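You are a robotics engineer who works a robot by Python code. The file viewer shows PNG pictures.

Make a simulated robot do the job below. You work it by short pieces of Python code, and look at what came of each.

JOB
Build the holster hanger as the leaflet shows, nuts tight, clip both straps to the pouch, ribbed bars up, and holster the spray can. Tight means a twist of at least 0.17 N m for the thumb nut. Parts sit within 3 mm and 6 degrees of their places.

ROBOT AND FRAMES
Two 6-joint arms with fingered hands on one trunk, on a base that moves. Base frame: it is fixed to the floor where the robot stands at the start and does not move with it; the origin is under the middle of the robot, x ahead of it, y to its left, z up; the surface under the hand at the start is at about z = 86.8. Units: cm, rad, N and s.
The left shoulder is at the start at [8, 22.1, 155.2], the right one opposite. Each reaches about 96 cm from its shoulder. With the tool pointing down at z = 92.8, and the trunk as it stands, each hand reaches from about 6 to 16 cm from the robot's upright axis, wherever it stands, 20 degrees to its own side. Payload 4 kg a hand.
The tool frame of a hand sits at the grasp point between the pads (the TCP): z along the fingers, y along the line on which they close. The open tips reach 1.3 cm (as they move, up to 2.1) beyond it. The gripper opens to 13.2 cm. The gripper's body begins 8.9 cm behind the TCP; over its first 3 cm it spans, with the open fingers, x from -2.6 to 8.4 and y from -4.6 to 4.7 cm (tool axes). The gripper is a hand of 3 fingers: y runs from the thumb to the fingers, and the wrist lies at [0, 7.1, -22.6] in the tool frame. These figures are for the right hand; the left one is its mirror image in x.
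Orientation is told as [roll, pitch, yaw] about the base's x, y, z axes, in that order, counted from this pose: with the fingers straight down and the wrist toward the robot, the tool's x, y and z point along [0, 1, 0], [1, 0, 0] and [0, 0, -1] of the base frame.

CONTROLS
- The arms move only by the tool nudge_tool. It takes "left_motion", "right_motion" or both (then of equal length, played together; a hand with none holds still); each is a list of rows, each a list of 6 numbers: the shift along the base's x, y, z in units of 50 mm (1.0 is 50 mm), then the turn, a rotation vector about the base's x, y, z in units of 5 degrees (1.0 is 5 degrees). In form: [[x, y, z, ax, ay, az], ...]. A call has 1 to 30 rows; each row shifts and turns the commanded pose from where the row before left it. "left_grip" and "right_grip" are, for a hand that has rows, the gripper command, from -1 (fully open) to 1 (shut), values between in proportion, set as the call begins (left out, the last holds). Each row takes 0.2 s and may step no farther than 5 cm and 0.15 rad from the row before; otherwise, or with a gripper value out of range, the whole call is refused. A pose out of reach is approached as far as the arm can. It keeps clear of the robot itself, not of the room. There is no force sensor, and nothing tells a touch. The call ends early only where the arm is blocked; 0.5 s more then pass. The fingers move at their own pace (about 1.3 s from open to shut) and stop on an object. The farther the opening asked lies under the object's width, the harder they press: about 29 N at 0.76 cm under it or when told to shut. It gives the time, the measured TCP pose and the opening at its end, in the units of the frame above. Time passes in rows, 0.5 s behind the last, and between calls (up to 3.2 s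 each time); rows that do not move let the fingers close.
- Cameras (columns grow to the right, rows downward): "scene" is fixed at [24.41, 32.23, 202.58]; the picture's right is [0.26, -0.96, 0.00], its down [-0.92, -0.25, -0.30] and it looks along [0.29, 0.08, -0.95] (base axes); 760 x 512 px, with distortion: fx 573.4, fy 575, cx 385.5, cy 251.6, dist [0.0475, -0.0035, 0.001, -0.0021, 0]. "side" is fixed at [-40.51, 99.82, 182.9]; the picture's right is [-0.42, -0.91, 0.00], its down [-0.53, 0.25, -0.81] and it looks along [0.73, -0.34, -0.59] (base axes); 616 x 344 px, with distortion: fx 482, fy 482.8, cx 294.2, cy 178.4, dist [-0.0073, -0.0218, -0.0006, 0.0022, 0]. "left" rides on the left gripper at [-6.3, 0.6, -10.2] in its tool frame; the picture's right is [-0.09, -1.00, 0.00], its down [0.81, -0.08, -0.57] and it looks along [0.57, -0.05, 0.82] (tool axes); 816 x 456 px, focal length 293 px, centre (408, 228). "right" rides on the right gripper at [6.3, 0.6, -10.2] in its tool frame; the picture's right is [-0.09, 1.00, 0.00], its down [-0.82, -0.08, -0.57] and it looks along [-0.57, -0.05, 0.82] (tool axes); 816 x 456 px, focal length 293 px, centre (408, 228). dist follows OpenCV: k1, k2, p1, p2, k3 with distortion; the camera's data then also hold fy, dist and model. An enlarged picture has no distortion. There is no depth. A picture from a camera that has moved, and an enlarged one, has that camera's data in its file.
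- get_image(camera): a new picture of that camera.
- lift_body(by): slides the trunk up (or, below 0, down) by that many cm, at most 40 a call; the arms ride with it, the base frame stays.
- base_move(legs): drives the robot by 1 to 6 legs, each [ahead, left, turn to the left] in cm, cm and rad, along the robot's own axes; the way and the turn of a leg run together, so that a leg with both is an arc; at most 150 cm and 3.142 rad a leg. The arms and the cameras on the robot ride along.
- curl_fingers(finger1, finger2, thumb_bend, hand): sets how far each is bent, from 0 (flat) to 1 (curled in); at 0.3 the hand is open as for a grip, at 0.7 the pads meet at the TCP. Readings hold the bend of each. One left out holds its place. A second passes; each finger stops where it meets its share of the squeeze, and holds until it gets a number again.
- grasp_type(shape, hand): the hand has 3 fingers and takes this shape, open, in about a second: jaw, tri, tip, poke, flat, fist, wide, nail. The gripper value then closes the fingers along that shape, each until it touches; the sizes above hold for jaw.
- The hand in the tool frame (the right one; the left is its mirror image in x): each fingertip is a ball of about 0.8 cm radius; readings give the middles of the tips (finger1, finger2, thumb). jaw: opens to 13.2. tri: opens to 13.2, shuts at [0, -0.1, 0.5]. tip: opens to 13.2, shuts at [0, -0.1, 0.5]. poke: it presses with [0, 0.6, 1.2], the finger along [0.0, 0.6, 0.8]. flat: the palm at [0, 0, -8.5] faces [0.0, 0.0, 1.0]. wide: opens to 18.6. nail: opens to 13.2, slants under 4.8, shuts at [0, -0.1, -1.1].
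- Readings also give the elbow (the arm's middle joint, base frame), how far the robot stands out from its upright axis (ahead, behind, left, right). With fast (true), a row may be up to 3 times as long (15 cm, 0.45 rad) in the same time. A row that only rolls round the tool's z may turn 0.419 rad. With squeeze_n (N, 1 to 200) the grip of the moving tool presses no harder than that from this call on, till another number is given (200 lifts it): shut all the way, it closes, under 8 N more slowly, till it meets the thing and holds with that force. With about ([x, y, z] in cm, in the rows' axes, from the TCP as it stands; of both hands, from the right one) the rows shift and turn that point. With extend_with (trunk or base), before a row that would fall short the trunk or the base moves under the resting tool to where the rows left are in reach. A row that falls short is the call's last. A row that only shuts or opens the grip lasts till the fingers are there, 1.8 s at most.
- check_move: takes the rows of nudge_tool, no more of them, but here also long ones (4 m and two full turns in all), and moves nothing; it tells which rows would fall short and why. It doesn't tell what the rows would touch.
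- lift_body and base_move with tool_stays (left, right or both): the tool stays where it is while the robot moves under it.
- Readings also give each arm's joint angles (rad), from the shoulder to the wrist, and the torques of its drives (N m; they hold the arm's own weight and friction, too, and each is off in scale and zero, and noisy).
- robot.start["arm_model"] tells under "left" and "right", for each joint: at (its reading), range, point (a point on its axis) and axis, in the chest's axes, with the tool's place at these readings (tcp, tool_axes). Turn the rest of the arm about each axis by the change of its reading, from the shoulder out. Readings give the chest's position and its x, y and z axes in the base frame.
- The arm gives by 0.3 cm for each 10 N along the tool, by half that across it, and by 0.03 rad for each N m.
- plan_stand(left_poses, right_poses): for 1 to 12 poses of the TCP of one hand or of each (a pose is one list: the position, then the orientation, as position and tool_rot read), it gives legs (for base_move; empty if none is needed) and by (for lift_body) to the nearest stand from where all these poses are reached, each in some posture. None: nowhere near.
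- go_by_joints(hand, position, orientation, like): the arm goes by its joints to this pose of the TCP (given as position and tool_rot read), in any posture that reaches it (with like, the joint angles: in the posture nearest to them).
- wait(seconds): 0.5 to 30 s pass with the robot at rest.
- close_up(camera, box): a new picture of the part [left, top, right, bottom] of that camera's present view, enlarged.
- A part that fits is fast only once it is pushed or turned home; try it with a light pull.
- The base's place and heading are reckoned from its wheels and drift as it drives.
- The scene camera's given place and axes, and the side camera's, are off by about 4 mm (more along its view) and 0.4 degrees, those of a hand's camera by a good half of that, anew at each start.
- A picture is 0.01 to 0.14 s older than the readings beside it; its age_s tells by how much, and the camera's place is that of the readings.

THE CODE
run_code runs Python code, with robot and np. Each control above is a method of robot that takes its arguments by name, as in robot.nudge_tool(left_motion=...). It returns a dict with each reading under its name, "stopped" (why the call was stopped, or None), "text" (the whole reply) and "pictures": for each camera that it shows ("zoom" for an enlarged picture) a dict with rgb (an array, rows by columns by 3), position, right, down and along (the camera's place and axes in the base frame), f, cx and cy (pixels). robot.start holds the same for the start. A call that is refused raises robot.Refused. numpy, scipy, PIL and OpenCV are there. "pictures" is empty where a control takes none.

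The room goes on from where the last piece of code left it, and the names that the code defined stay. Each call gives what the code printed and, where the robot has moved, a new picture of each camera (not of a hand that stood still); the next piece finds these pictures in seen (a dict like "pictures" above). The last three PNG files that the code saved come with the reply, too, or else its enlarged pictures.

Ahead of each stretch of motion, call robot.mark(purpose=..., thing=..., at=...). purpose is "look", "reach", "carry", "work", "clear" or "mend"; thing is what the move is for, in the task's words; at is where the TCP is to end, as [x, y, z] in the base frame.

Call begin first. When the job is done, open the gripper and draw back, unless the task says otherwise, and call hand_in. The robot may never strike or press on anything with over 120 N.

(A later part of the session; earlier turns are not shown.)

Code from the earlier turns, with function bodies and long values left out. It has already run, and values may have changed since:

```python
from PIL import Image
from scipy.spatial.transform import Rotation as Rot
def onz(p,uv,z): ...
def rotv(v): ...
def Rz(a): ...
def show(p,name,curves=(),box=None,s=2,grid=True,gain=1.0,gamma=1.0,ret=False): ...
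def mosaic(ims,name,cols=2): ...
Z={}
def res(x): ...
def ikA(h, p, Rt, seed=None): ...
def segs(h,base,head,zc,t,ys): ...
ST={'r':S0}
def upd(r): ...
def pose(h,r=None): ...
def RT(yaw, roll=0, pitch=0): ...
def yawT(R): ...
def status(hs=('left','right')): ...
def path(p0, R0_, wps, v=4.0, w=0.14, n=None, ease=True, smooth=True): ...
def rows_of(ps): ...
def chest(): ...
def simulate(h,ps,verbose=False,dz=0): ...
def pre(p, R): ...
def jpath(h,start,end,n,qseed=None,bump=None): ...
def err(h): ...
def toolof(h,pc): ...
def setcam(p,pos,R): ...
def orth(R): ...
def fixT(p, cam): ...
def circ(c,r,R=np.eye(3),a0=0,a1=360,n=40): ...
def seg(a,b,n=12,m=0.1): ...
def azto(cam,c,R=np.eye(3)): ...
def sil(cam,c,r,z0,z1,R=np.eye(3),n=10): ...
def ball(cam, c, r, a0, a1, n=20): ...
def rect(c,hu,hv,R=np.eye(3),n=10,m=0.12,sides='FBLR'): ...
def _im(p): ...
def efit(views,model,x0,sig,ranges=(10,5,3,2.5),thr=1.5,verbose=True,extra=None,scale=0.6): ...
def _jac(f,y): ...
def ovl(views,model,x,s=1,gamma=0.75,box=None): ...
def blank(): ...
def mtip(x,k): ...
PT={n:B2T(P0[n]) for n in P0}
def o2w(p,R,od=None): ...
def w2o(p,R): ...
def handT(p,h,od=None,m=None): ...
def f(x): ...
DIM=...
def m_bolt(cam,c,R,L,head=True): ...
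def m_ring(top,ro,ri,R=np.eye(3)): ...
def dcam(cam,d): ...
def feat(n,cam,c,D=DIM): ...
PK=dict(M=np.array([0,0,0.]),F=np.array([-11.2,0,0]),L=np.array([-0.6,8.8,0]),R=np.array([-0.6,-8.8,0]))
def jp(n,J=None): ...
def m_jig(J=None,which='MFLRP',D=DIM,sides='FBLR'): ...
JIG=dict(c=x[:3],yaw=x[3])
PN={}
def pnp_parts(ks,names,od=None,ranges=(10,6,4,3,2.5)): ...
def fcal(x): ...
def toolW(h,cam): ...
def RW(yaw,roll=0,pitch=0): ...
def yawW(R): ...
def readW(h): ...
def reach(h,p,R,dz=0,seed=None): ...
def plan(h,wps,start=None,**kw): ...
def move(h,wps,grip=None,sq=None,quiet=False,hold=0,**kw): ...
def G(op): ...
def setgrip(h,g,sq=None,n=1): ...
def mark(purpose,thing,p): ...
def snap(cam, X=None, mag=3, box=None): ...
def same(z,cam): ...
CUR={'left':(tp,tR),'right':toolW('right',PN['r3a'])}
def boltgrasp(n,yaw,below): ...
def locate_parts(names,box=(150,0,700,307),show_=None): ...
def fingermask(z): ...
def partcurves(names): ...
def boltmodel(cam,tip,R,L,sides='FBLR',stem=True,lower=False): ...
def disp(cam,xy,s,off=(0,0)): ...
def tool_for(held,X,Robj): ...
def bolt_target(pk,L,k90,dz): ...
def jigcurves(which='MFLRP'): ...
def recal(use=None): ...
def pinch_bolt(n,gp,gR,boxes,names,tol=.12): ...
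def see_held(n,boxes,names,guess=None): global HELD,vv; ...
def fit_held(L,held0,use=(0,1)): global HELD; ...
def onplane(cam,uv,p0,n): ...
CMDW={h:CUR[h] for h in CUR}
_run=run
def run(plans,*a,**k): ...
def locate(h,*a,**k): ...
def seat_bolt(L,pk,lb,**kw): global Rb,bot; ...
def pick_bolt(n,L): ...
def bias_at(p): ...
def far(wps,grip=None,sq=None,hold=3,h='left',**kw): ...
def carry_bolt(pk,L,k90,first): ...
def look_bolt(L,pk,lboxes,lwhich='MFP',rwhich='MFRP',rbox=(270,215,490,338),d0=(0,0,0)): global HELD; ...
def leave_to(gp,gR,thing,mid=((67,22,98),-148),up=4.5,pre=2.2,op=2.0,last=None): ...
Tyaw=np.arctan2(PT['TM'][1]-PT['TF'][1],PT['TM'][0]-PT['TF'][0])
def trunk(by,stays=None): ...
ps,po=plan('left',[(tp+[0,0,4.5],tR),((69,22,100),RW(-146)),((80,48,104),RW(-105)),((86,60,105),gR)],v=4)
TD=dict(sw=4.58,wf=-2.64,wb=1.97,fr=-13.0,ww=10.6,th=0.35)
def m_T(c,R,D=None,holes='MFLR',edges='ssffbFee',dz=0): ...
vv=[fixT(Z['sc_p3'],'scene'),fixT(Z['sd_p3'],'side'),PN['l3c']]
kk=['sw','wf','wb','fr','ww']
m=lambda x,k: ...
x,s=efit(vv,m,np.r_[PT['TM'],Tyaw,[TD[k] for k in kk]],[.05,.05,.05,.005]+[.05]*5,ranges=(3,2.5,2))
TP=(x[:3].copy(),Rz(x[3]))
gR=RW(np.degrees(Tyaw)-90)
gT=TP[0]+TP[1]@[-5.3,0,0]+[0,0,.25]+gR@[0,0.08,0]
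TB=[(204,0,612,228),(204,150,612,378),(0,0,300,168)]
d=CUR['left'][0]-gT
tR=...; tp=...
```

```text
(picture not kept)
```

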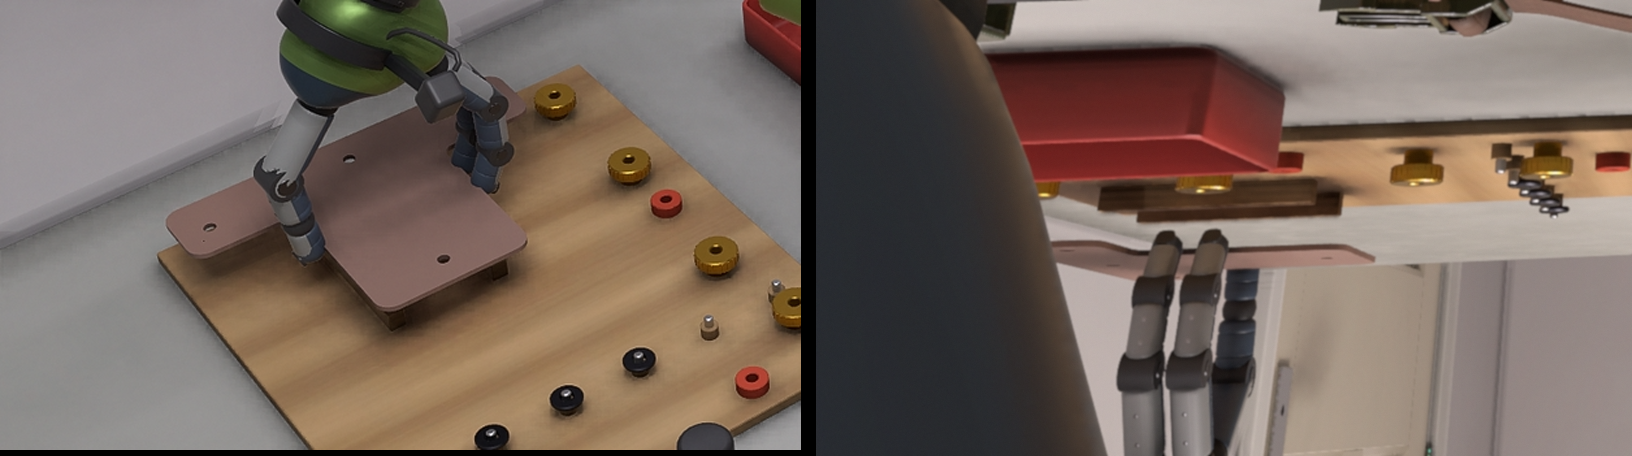

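```python
def blank(): Image.fromarray(np.zeros((8,8,3),np.uint8)).save('b.png')
cl=locate('left',[(0,0,300,168)],lambda cam:feat('n3',cam,PT['n3'])+feat('sp2',cam,PT['sp2']),mask=True)[0]
tp,tR=CUR['left']
vv=[same(snap('left',box=b_),cl) for b_ in[(220,0,628,228),(220,150,628,378)]]+[snap('side',tp,5),snap('scene',tp,5)]
for v in vv[:2]: v['mask']=fingermask(v)
m=lambda x,k:(vv[k],m_T(x[:3],rotv(x[3:])@TP[1]))
x,s=efit(vv,m,np.r_[TP[0]+[-.03,0,2.05],0,0,0],[.15]*3+[.02]*3,ranges=(10,6,4,3,2.5));print(x[:3],np.degrees(x[3:]),s)
HELD=(tR.T@(x[:3]-tp),tR.T@rotv(x[3:])@TP[1]);print(HELD)
ims=ovl(vv,m,x,s=.8)
cr=locate('right',[(270,215,490,338)],jigcurves('MFRP'),ranges=(5,3,2.5,2))[0]
JB={}
def fit_jbolts(cr,which='MFLR',others=None):
    sj=snap('scene',jp('M')+[-5,0,1],6);out=[]
    # tie the scene picture to the jig
    xs,_=efit([sj],lambda x,k:(dcam(sj,np.r_[x,0,0,0,0]),m_jig()),[0,0],[.05,.05],ranges=(3,2,2),verbose=False);sj=dcam(sj,np.r_[xs,0,0,0,0])
    for n in which:
        L=2.63 if n in'MF' else 1.93;v=[sj,same(snap('right',jp(n)+[0,0,1.3],6),cr)]
        def m(x,k):
            c=np.r_[x[:2],JIG['c'][2]];return v[k],sil(v[k],c,x[3],0.6 if k else L-1,L-.2,n=20)+[circ(np.r_[x[:2],x[2]],DIM['tr'],n=24)]
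        x,s=efit(v,m,np.r_[jp(n)+[0,0,L],.29],[.06,.06,.05,.01],ranges=(5,3,2.5,2),verbose=False);JB[n]=x[:3];print(n,(x[:3]-jp(n)).round(3),x[3].round(3))
        out+=ovl(v,m,x,s=2,box='auto')
    return out
o=fit_jbolts(cr);mosaic(ims,'a.png');mosaic(o,'b.png',8)
```

```text
fit ['34/108 med 0.68']
left pnp d [-0.02 -0.05 -0.21] [ 0.08  0.01 -0.01] sd [0.03 0.03 0.03] tool [92.078 65.127 90.418] yaw -90.65 tilt [0.06 0.08] vs CUR [-0.2  -0.01 -0.07]
   actual-cmd [ 0.07  0.13 -0.42] [-0.02 -0.06 -0.05]
fit ['14/256 med 0.72', '71/256 med 0.36', '190/256 med 0.67', '147/256 med 0.43']
[97.459 65.376 90.229] [0.56  0.715 0.068] [0.004 0.004 0.004 0.001 0.    0.   ]
(array([ 5.378, -0.31 ,  0.195]), array([[ 1.   ,  0.001,  0.014],
       [ 0.001, -1.   ,  0.008],
       [ 0.014, -0.008, -1.   ]]))
fit ['173/184 med 0.27']
right pnp d [ 0.03 -0.05 -0.03] [-0.01 -0.02  0.04] sd [0.02 0.02 0.02] tool [ 59.231 -31.744  92.118] yaw -172.26 tilt [-3.4  23.72] vs CUR [ 0.13 -0.11 -0.19]
M [-0.027 -0.014  2.626] 0.282
F [ 0.033 -0.036  2.63 ] 0.283
L [-0.031  0.036  1.904] 0.282
R [-0.006 -0.011  1.926] 0.276
at 100 s; pictures: a.png, b.png
```

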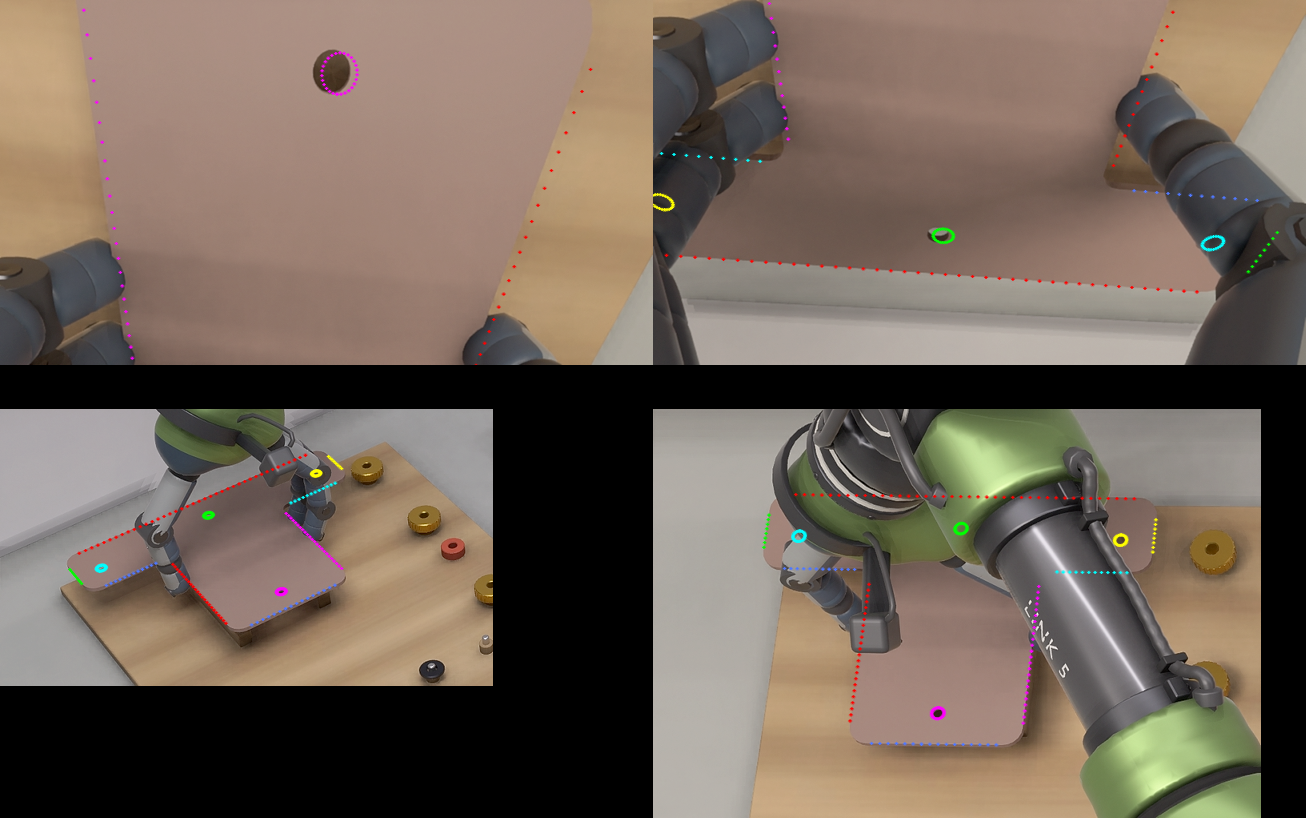

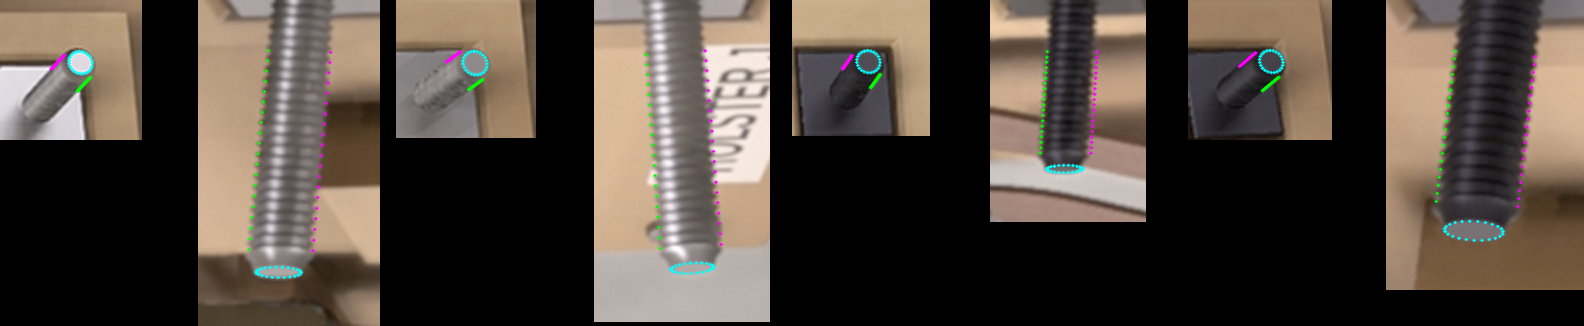

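```python
def held_fit_T(cl,tp,tR,ranges=(12,8,5,3,2.5)):
    global HELD
    v=[same(snap('left',box=b_),cl) for b_ in[(220,0,628,228),(220,150,628,378)]]
    for q in v: q['mask']=fingermask(q)
    c0,Rp=tp+tR@HELD[0],tR@HELD[1]
    m=lambda x,k:(v[k],m_T(c0+x[:3],rotv(x[3:])@Rp))
    x,s=efit(v,m,np.zeros(6),[.15]*3+[.01]*3,ranges=ranges);print('in hand',x[:3],np.degrees(x[3:]),s[:3],np.degrees(s[3:]))
    HELD=(tR.T@(c0+x[:3]-tp),tR.T@rotv(x[3:])@Rp);return ovl(v,m,x,s=.6)
o=held_fit_T(cl,tp,tR);print(HELD);mosaic(o,'b.png')
trunk(11,'right')
tp,tR=CUR['left']
move('left',[((84,54,100.5),RW(-95)),((68,26,95),RW(-100))],v=3.5,w=.1)
trunk(20.0,'both')
```

```text
fit ['51/256 med 0.22', '105/256 med 0.25']
in hand [ 0.    -0.181 -0.023] [-0.156 -0.295 -0.195] [0.003 0.004 0.003] [0.038 0.031 0.027]
(array([ 5.38 , -0.129,  0.217]), array([[ 1.   ,  0.004,  0.008],
       [ 0.004, -1.   ,  0.006],
       [ 0.009, -0.006, -1.   ]]))
left moved [-0.03  0.13 10.86]  right moved [-0.12  0.1  -0.04]  chest 138.08 t 102.2
Traceback (most recent call last):
  File "code61", line 13, in <module>
    move('left',[((84,54,100.5),RW(-95)),((68,26,95),RW(-100))],v=3.5,w=.1)
    ~~~~^^^^^^^^^^^^^^^^^^^^^^^^^^^^^^^^^^^^^^^^^^^^^^^^^^^^^^^^^^^^^^^^^^^
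  File "code45", line 7, in run
    return _run(plans,*a,**k)
AssertionError: left sim: n 16 err 0.000 margin -0.01 elbowq 0.65 elbow z 101 maxdq 0.20 end q [ 0.23  0.03  2.16 -0.79 -2.02 -2.02]
at 102 s; pictures: scene, left, side, b.png
```

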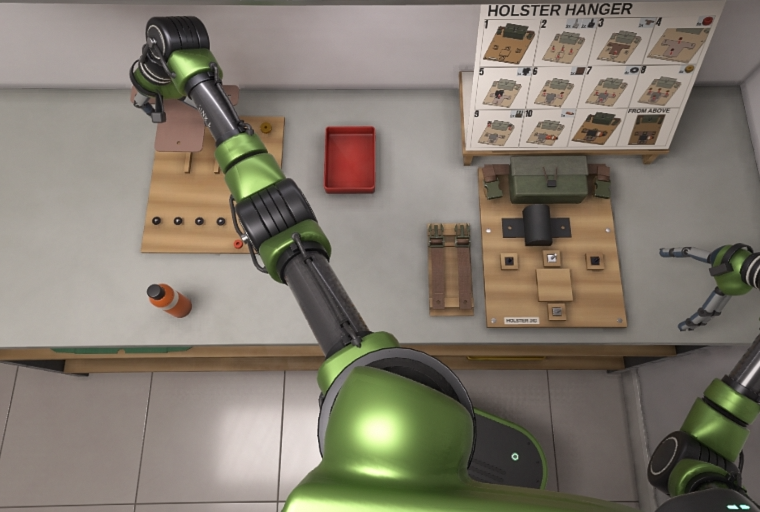

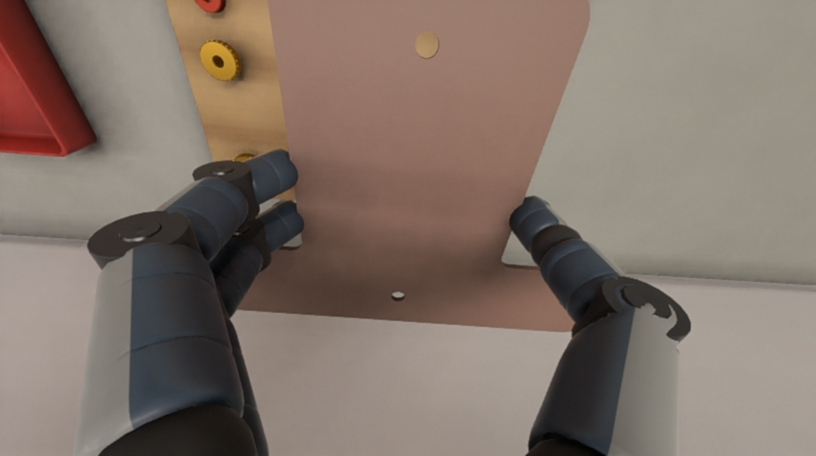

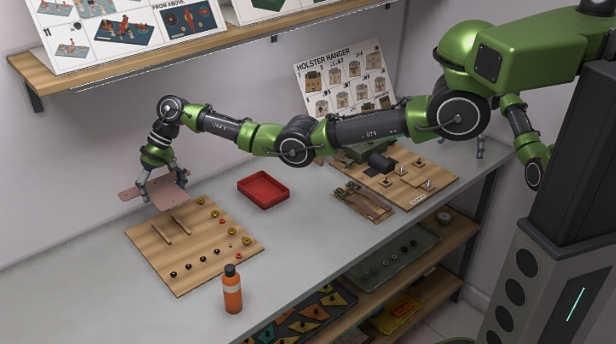

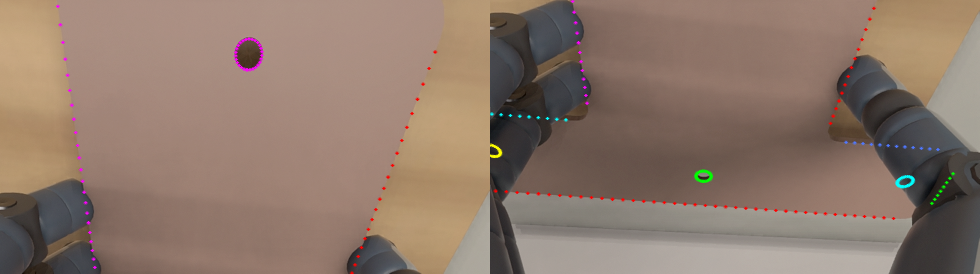

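```python
tp,tR=CUR['left'];CMDW['left']=(CMDW['left'][0]-(np.array([68,26,95])-tp),tR@RW(-100).T@CMDW['left'][1]);print(CMDW['left'][0],tp)
def run(plans,*a,**k):
    r=_run(plans,*a,**k)
    for h,(ps,po) in plans.items():
        CMDW[h]=(CMDW[h][0]+ps[-1][0]-ps[0][0],ps[-1][1]@ps[0][1].T@CMDW[h][1])
    return r
move('left',[((72,40,96.5),RW(-100))],v=3.5,w=.1)
trunk(20.2,'both')
hp,hR=tool_for(HELD,jp('M')+[0,0,2.63+0.35+0.55],Rz(JIG['yaw']));print(hp,yawW(hR),reach('left',hp,hR))
W_=[((66,14,94.5),RW(-103)),((63,-3,93.6),RW(-100)),(hp+[0,0,.7],Rz(-.03)@hR),(hp,hR)]
ps,po=plan('left',W_,v=3,w=.08);simulate('left',po);print(robot.check_move(left_motion=rows_of(po))['text']);blank()
```

```text
[ 92.006  64.993 101.842] [ 92.176  65.239 101.5  ]
left at [71.96 40.15 96.62] yaw -100.2 off [-0.04  0.15  0.12] [ 0.47  0.03 -0.24] open 8.49 t 105.9 chest z 138.16
left moved [ 0.11 -0.06  0.05]  right moved [-0.05 -0.01 -0.03]  chest 158.42 t 109.5
[61.268 -9.279 91.913] -89.6590502937443 mg 0.07 elbq 1.01 q6 -1.94 q7 -0.65
left sim: n 20 err 0.000 margin 0.05 elbowq 1.01 elbow z 121 maxdq 0.12 end q [-0.58  0.36  1.01 -0.41 -1.94 -0.65]
every row is in reach
left fingertips at the last pose, as now bent (base frame): [[61.7, 2.3, 91.5], [64.0, 3.0, 91.5], [60.0, 12.6, 91.5]]
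at 110 s; pictures: scene, left, side, b.png
```

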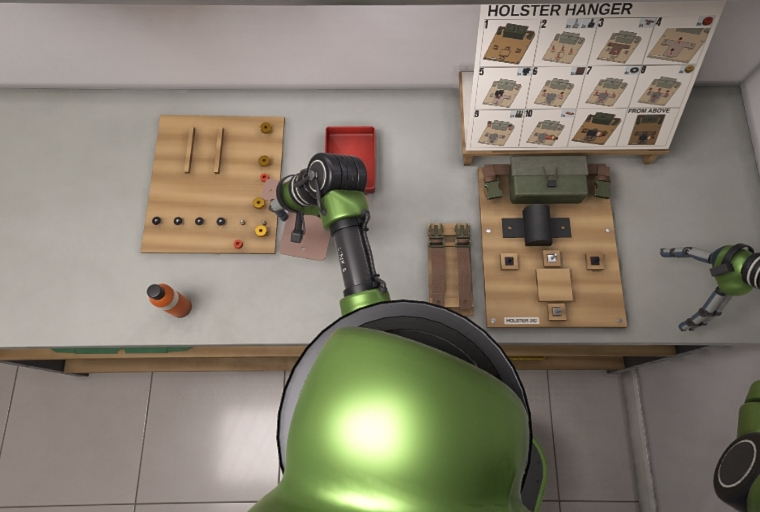

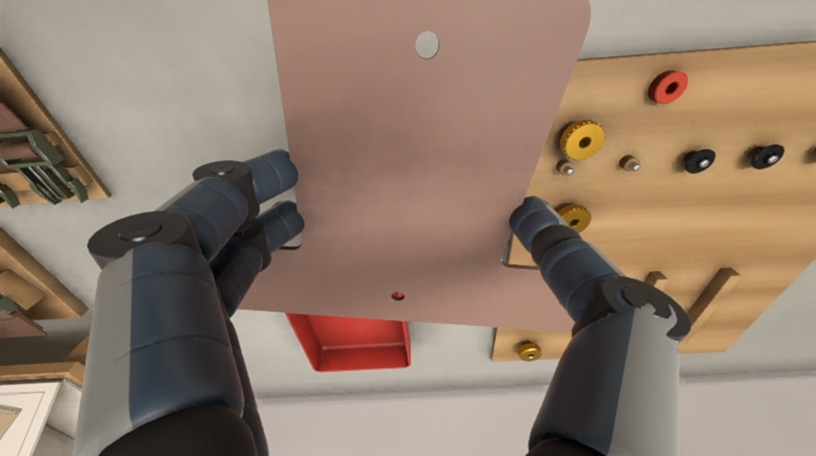

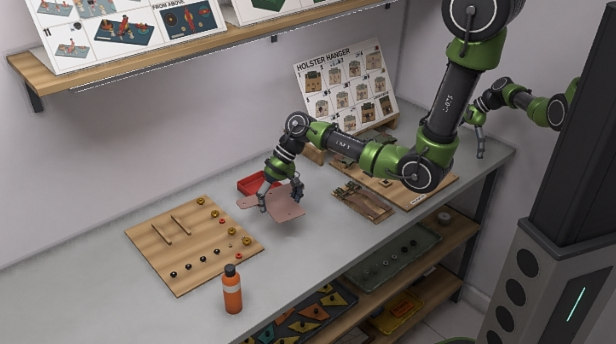

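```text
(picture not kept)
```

```python
mark('carry','T plate',hp-[0,0,3.2])
move('left',W_,v=3,w=.08,hold=3)
cr=locate('right',[(270,215,490,338)],jigcurves('MFRP'),ranges=(6,4,2.5,2))[0]
a=same(snap('right',jp('M')+[-4,0,2],3),cr);b=snap('side',jp('M')+[-4,0,2],5);c=snap('scene',jp('M')+[-4,0,2],5)
mosaic([show(a,None,s=1,grid=False),show(b,None,s=1.3,grid=False),show(c,None,s=1,grid=False)],'b.png')
```

```text
left at [61.3  -9.36 91.94] yaw -89.5 off [ 0.03 -0.08  0.03] [-0.31  0.26  0.13] open 8.51 t 114.9 chest z 158.3
fit ['131/184 med 0.36']
right pnp d [-0.11 -0.09  0.02] [-0.09 -0.15  0.04] sd [0.03 0.02 0.03] tool [ 59.19  -31.909  92.088] yaw -172.23 tilt [-3.37 23.75] vs CUR [ 0.02 -0.22 -0.02]
at 115 s; pictures: scene, left, side, b.png
```

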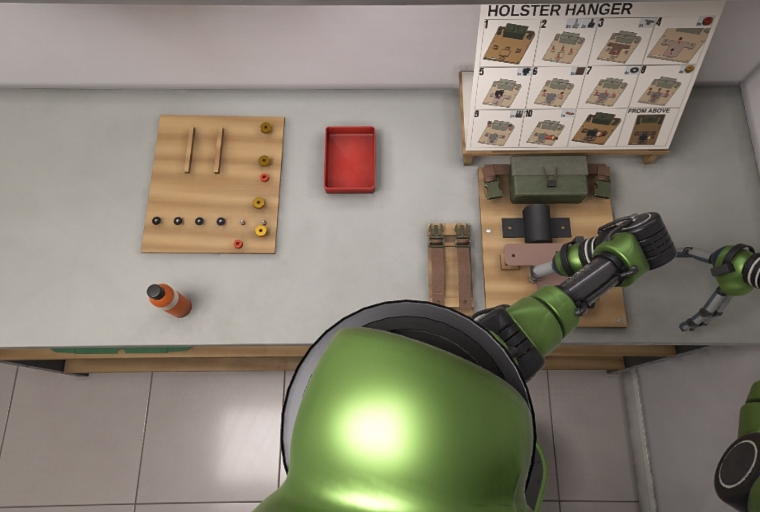

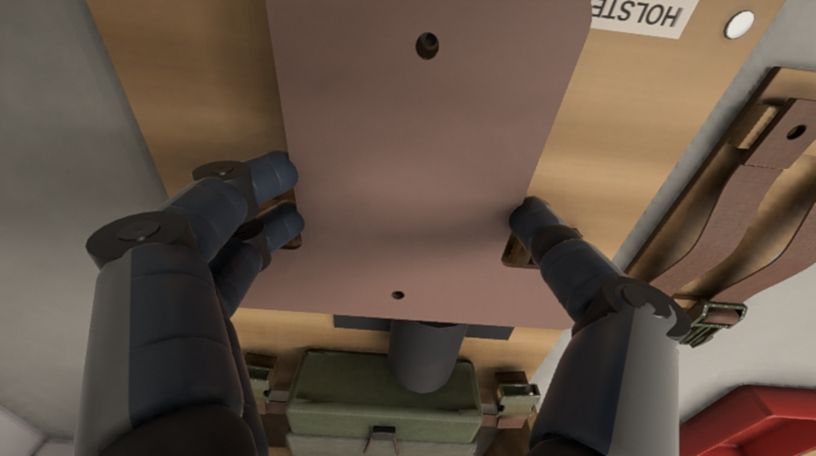

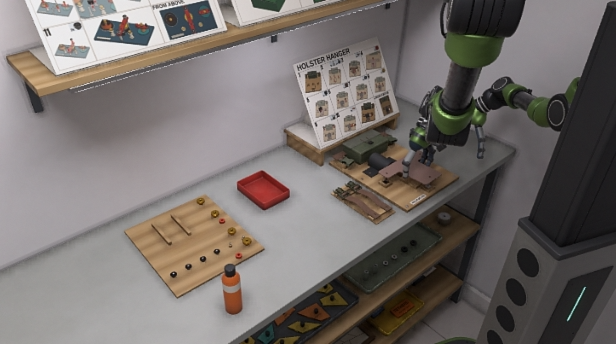

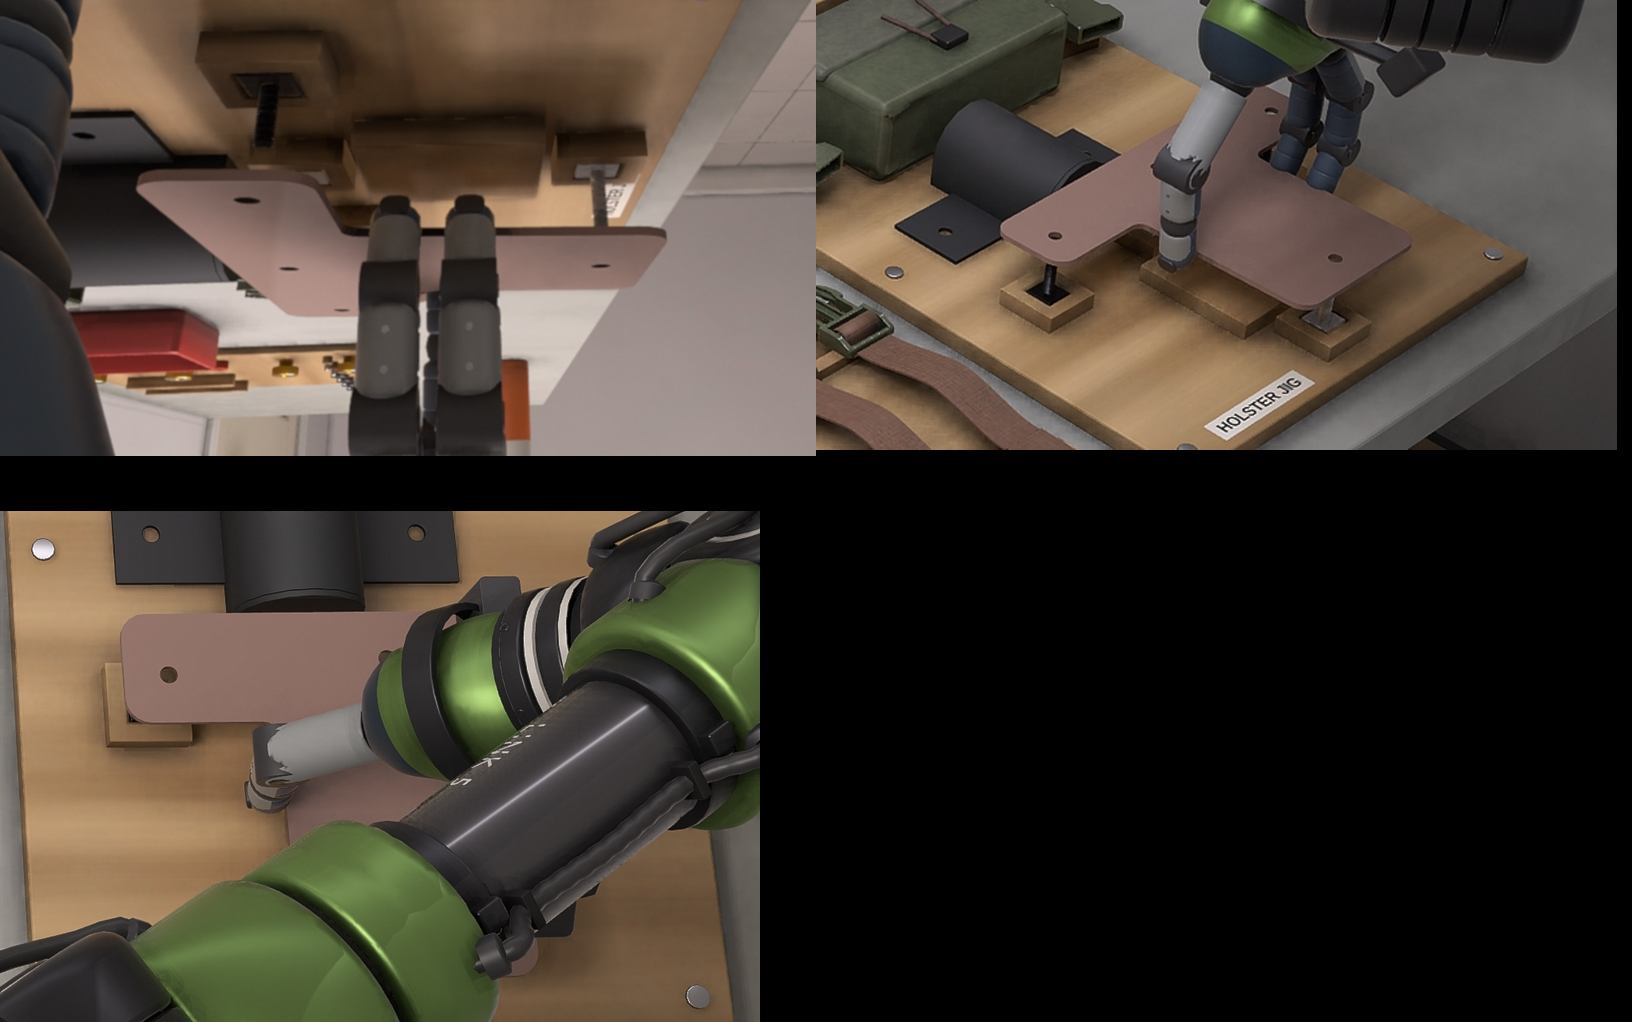

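```python
JD=dict(zt=-1.0,uf=-14.1,vl=14.1,vr=-14.1,su1=-12.75,su2=6.37,sv=12.63,sz=-0.88,sr=0.5)
def m_board(cam,D=None,J=None):
    D=D or JD;J=J or JIG;R=Rz(J['yaw']);P=lambda a,b,z:J['c']+R@[a,b,z]
    cs=[seg(P(D['uf'],D['vr'],D['zt']),P(D['uf'],D['vl'],D['zt']),40,.03),seg(P(D['uf'],D['vr'],D['zt']),P(13,D['vr'],D['zt']),40,.03),seg(P(D['uf'],D['vl'],D['zt']),P(13,D['vl'],D['zt']),40,.03)]
    for u in(D['su1'],D['su2']):
        for s in(1,-1):
            c=P(u,s*D['sv'],D['sz']);a=azto(cam,c);cs.append(circ(c,D['sr'],a0=a+90,a1=a+270,n=14))
    return cs
print([(Rz(-JIG['yaw'])@(onz(c_,disp(0,xy,s_),87.21)-JIG['c'])).round(2) for c_,xy,s_ in[(fixT(Z['sc_j1'],'scene'),(1507,962),2),(fixT(Z['sd_j1'],'side'),(1425,465),2.5),(PN['l0a'],(800,877),2)]])
vv=[fixT(Z['sc_j1'],'scene'),fixT(Z['sc_j3'],'scene'),fixT(Z['sd_j1'],'side'),fixT(Z['sd_j2'],'side'),PN['r3a'],PN['r2a'],PN['l0a']];kk=list(JD)
m=lambda x,k:(vv[k],m_board(vv[k],dict(zip(kk,x))))
x,s=efit(vv,m,[JD[k] for k in kk],[.04,.1,.1,.1,.05,.05,.05,.04,.02],ranges=(6,4,3,2.5));JD.update(zip(kk,x));print(dict(zip(kk,x.round(3))))
mosaic(ovl(vv,m,x,s=.8)[4:6],'a.png')
def jigall(which='MFLRP',bolts='',z0=.6):
    return lambda cam:m_jig(which=which)+m_board(cam)+[c for n in bolts for c in sil(cam,np.r_[JB[n][:2],JIG['c'][2]],.282,z0,JB[n][2]-JIG['c'][2]-.2,n=12)]
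def tie(z,curves):
    xs,_=efit([z],lambda x,k:(dcam(z,np.r_[x,0,0,0,0]),curves(z)),[0,0],[.05,.05],ranges=(3,2,2),verbose=False);return dcam(z,np.r_[xs,0,0,0,0])
RBOX=[(250,195,500,335)]
def look_T(name='b.png',which='FR'):
    cr=locate('right',RBOX,jigall(which,'FR',.3),ranges=(6,4,2.5,2))[0]
    tp,tR=CUR['left'];c0,Rp=tp+tR@HELD[0],tR@HELD[1];X=c0+[-4,0,0]
    v=[same(snap('right',X,3.3),cr),tie(snap('side',X,5.5),jigall('FL')),tie(snap('scene',X,5.5),jigall('L'))]
    m=lambda x,k:(v[k],m_T(c0+x[:3],rotv(x[3:])@Rp))
    x,s=efit(v,m,np.zeros(6),[.15]*3+[.01]*3,ranges=(7,5,3,2.5,2));c,R=c0+x[:3],rotv(x[3:])@Rp
    for n in'MFLR': print(n,'hole-bolt',(c+R@(PK[n]-[0,0,.35])-JB[n]).round(3),end=' ')
    print('\nrot',np.degrees(Rot.from_matrix(R@Rz(-JIG['yaw'])).as_rotvec()),'sd',s[:3])
    mosaic(ovl(v,m,x,s=.9),name);return c,R
cT,RTp=look_T()
```

```text
[array([-14.  , -13.95,  -1.  ]), array([-14.13, -13.8 ,  -1.  ]), array([ 2.07, 13.95, -1.  ])]
fit ['52/176 med 0.49', '61/176 med 0.43', '114/176 med 0.21', '56/176 med 0.25', '111/176 med 0.48', '118/176 med 0.48', '40/176 med 0.34']
{'zt': np.float64(-1.023), 'uf': np.float64(-14.081), 'vl': np.float64(13.982), 'vr': np.float64(-13.967), 'su1': np.float64(-12.798), 'su2': np.float64(6.39), 'sv': np.float64(12.613), 'sz': np.float64(-0.834), 'sr': np.float64(0.452)}
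fit ['179/304 med 0.40']
right pnp d [-0.02 -0.09  0.01] [-0.11 -0.14  0.21] sd [0.02 0.01 0.01] tool [ 59.246 -31.905  92.079] yaw -172.06 tilt [-3.45 23.72] vs CUR [ 0.06  0.   -0.01]
fit ['226/256 med 0.26', '214/256 med 0.23', '121/256 med 0.38']
M hole-bolt [ 0.21  -0.167  0.375] F hole-bolt [ 0.153 -0.18   0.616] L hole-bolt [ 0.184 -0.219  1.035] R hole-bolt [ 0.219 -0.171  1.165] 
rot [-0.499  1.245  0.189] sd [0.002 0.004 0.002]
at 115 s; pictures: a.png, b.png
```

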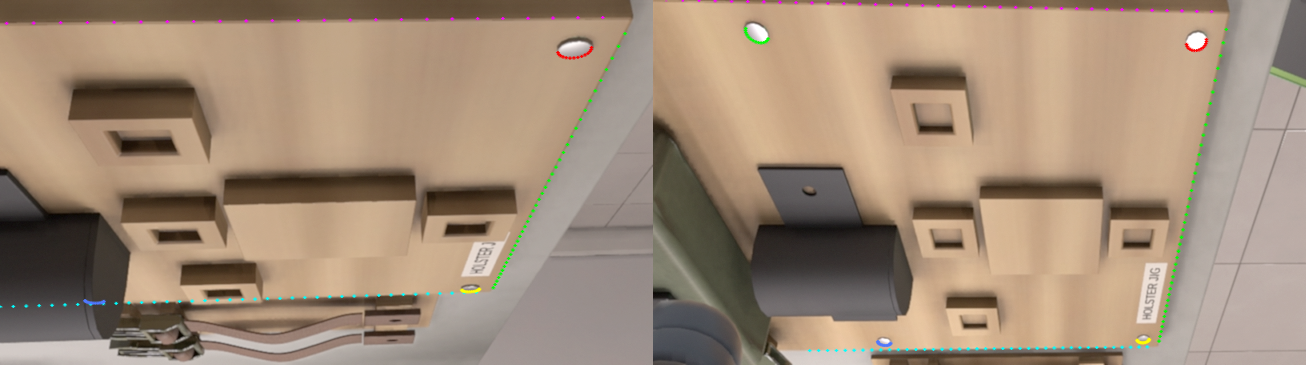

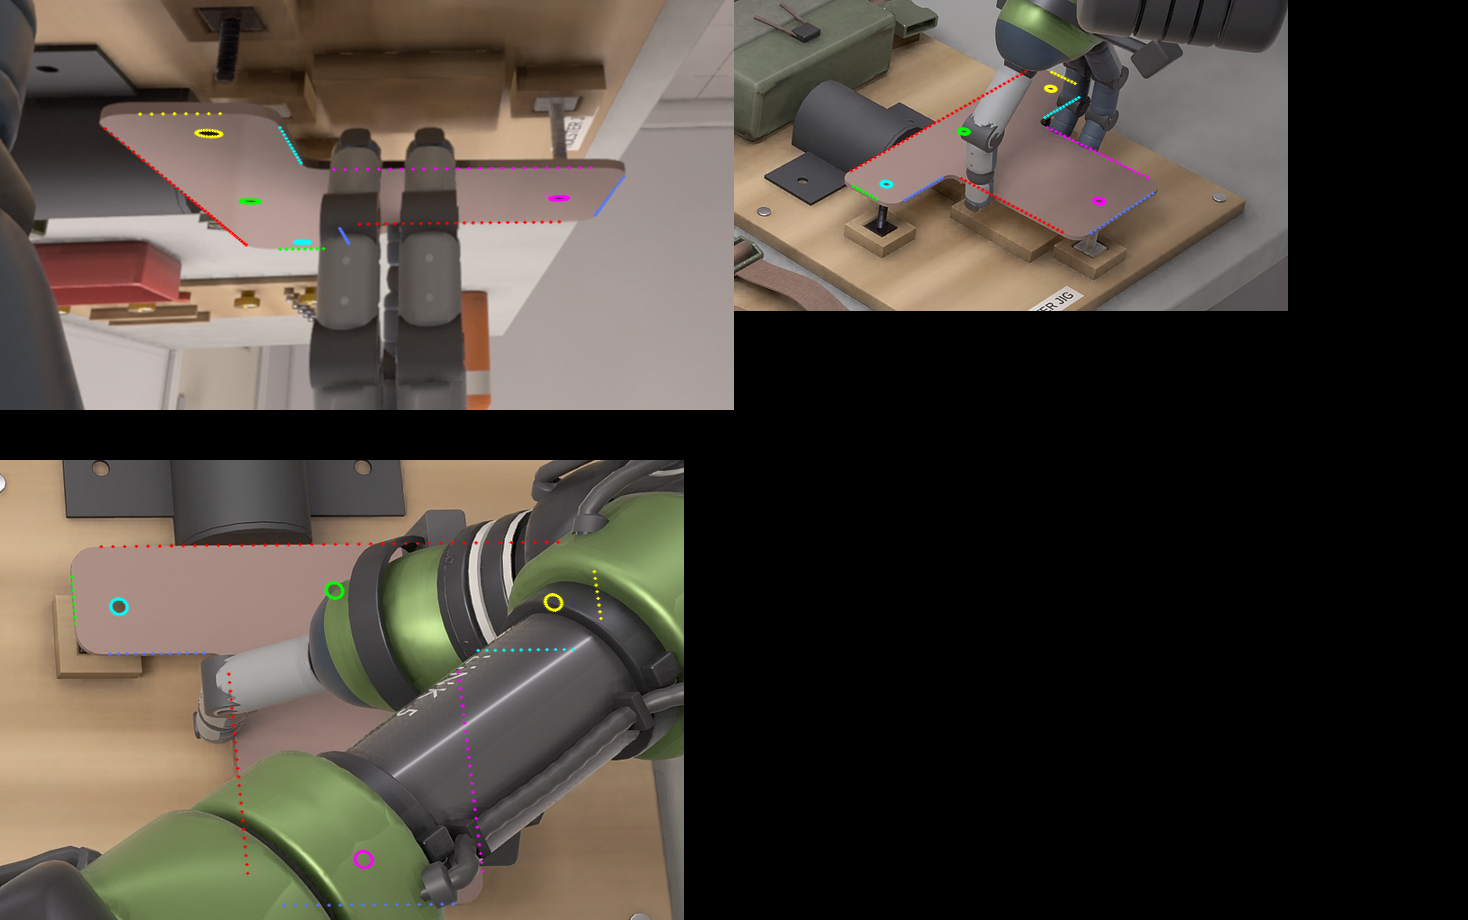

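```python
def T_to(c,R,dz,n=2,hold=2):
    # move the held plate so that its top at the middle hole is dz over the pocket rims, level and centred on the bolts
    off=np.mean([JB[k][:2]-jp(k)[:2] for k in'MFLR'],0);tgt=jp('M')+[off[0],off[1],dz];dR=Rz(JIG['yaw'])@R.T
    tp,tR=CUR['left'];move('left',[(tgt+dR@(tp-c),dR@tR)],n=n,hold=hold)
    return tgt
def sync_T(c,R):
    global HELD
    tp,tR=CUR['left'];HELD=(tR.T@(c-tp),tR.T@R)
sync_T(cT,RTp);T_to(cT,RTp,2.63+.35+.2)
cT,RTp=look_T('a.png')
z=snap('left',box=[380,15,476,69]);show(z,'b.png',s=.6,gamma=.6,grid=False)
```

```text
left at [61.18 -9.11 91.56] yaw -89.6 off [ 0.09  0.06 -0.09] [0.02 0.04 0.08] open 8.51 t 115.7 chest z 158.3
fit ['172/304 med 0.43']
right pnp d [-0.11 -0.06 -0.06] [ 0.02 -0.24  0.12] sd [0.02 0.01 0.01] tool [ 59.186 -31.865  92.023] yaw -172.16 tilt [-3.32 23.84] vs CUR [-0.06  0.04 -0.06]
fit ['216/256 med 0.28', '218/256 med 0.17', '136/256 med 0.46']
M hole-bolt [0.008 0.107 0.144] F hole-bolt [-0.052  0.091  0.169] L hole-bolt [-0.018  0.056  0.894] R hole-bolt [0.017 0.103 0.82 ] 
rot [0.171 0.148 0.199] sd [0.002 0.004 0.002]
at 116 s; pictures: scene, left, side, a.png, b.png
```

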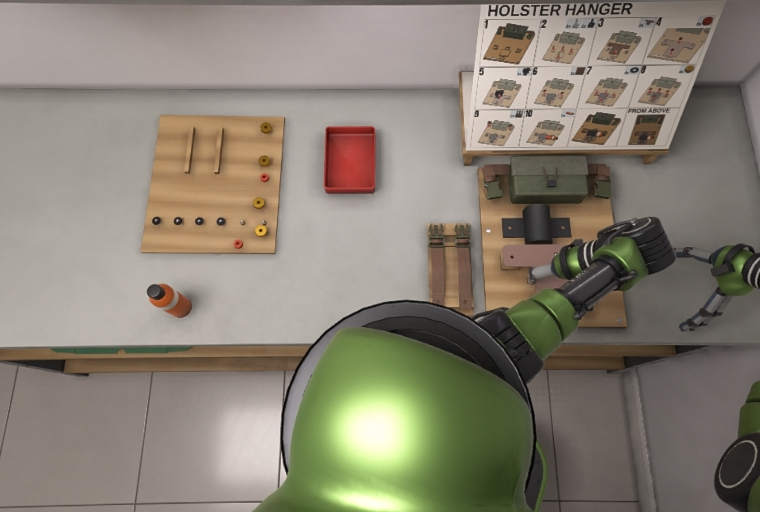

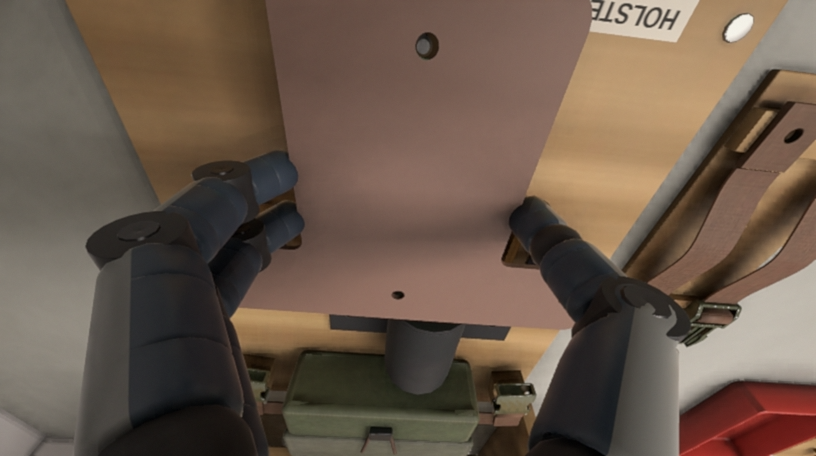

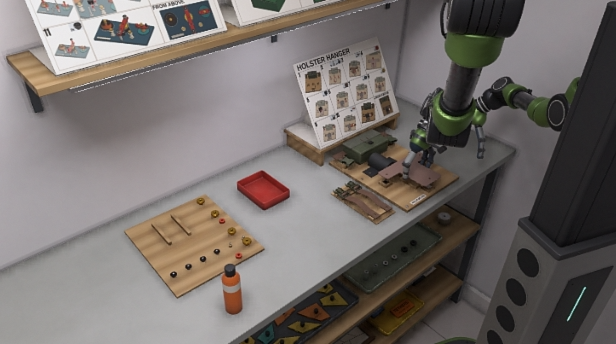

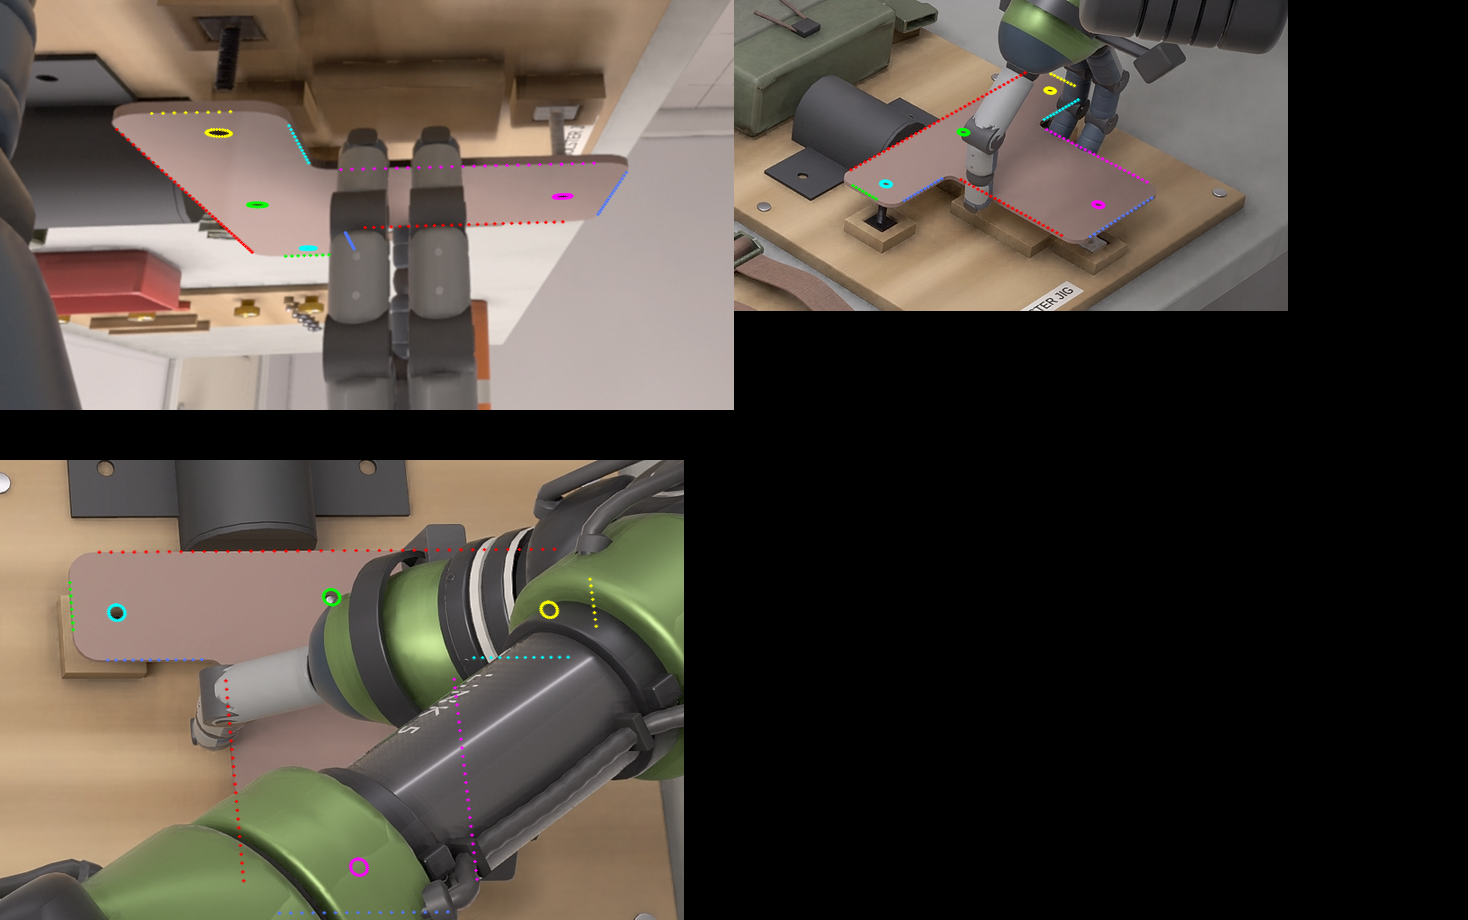

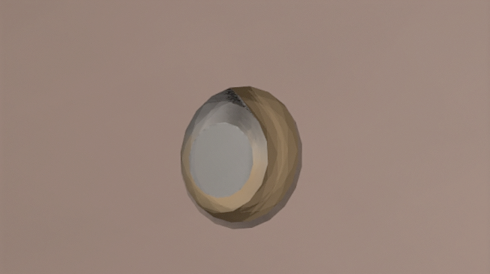

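```python
sync_T(cT,RTp)
off=np.mean([JB[k][:2]-jp(k)[:2] for k in'MFLR'],0);dR=Rz(JIG['yaw'])@RTp.T;tp,tR=CUR['left']
p1=jp('M')+[off[0],off[1],2.63+.35+.1]+dR@(tp-cT)
move('left',[(p1,dR@tR),(p1-[0,0,.6],dR@tR)],n=4,hold=1,v=.15,smooth=False)
cT,RTp=look_T('a.png')
z=snap('left',box=[380,15,476,69]);show(z,'b.png',s=.4,gamma=.6,grid=False)
```

```text
left at [60.98 -9.04 90.99] yaw -90.0 off [-0.12  0.22 -0.  ] [ 0.14 -0.27 -0.06] open 8.51 t 116.9 chest z 158.3
fit ['166/304 med 0.40']
right pnp d [-0.   -0.08  0.01] [-0.11 -0.11  0.23] sd [0.02 0.01 0.01] tool [ 59.258 -31.896  92.079] yaw -172.05 tilt [-3.47 23.71] vs CUR [ 0.07 -0.03  0.06]
fit ['217/256 med 0.39', '213/256 med 0.29', '127/256 med 0.43']
M hole-bolt [-0.118  0.045 -0.464] F hole-bolt [-0.177  0.133 -0.487] L hole-bolt [-0.062 -0.001  0.276] R hole-bolt [-0.19   0.046  0.218] 
rot [ 0.119 -0.105 -0.332] sd [0.002 0.004 0.002]
at 117 s; pictures: scene, left, side, a.png, b.png
```

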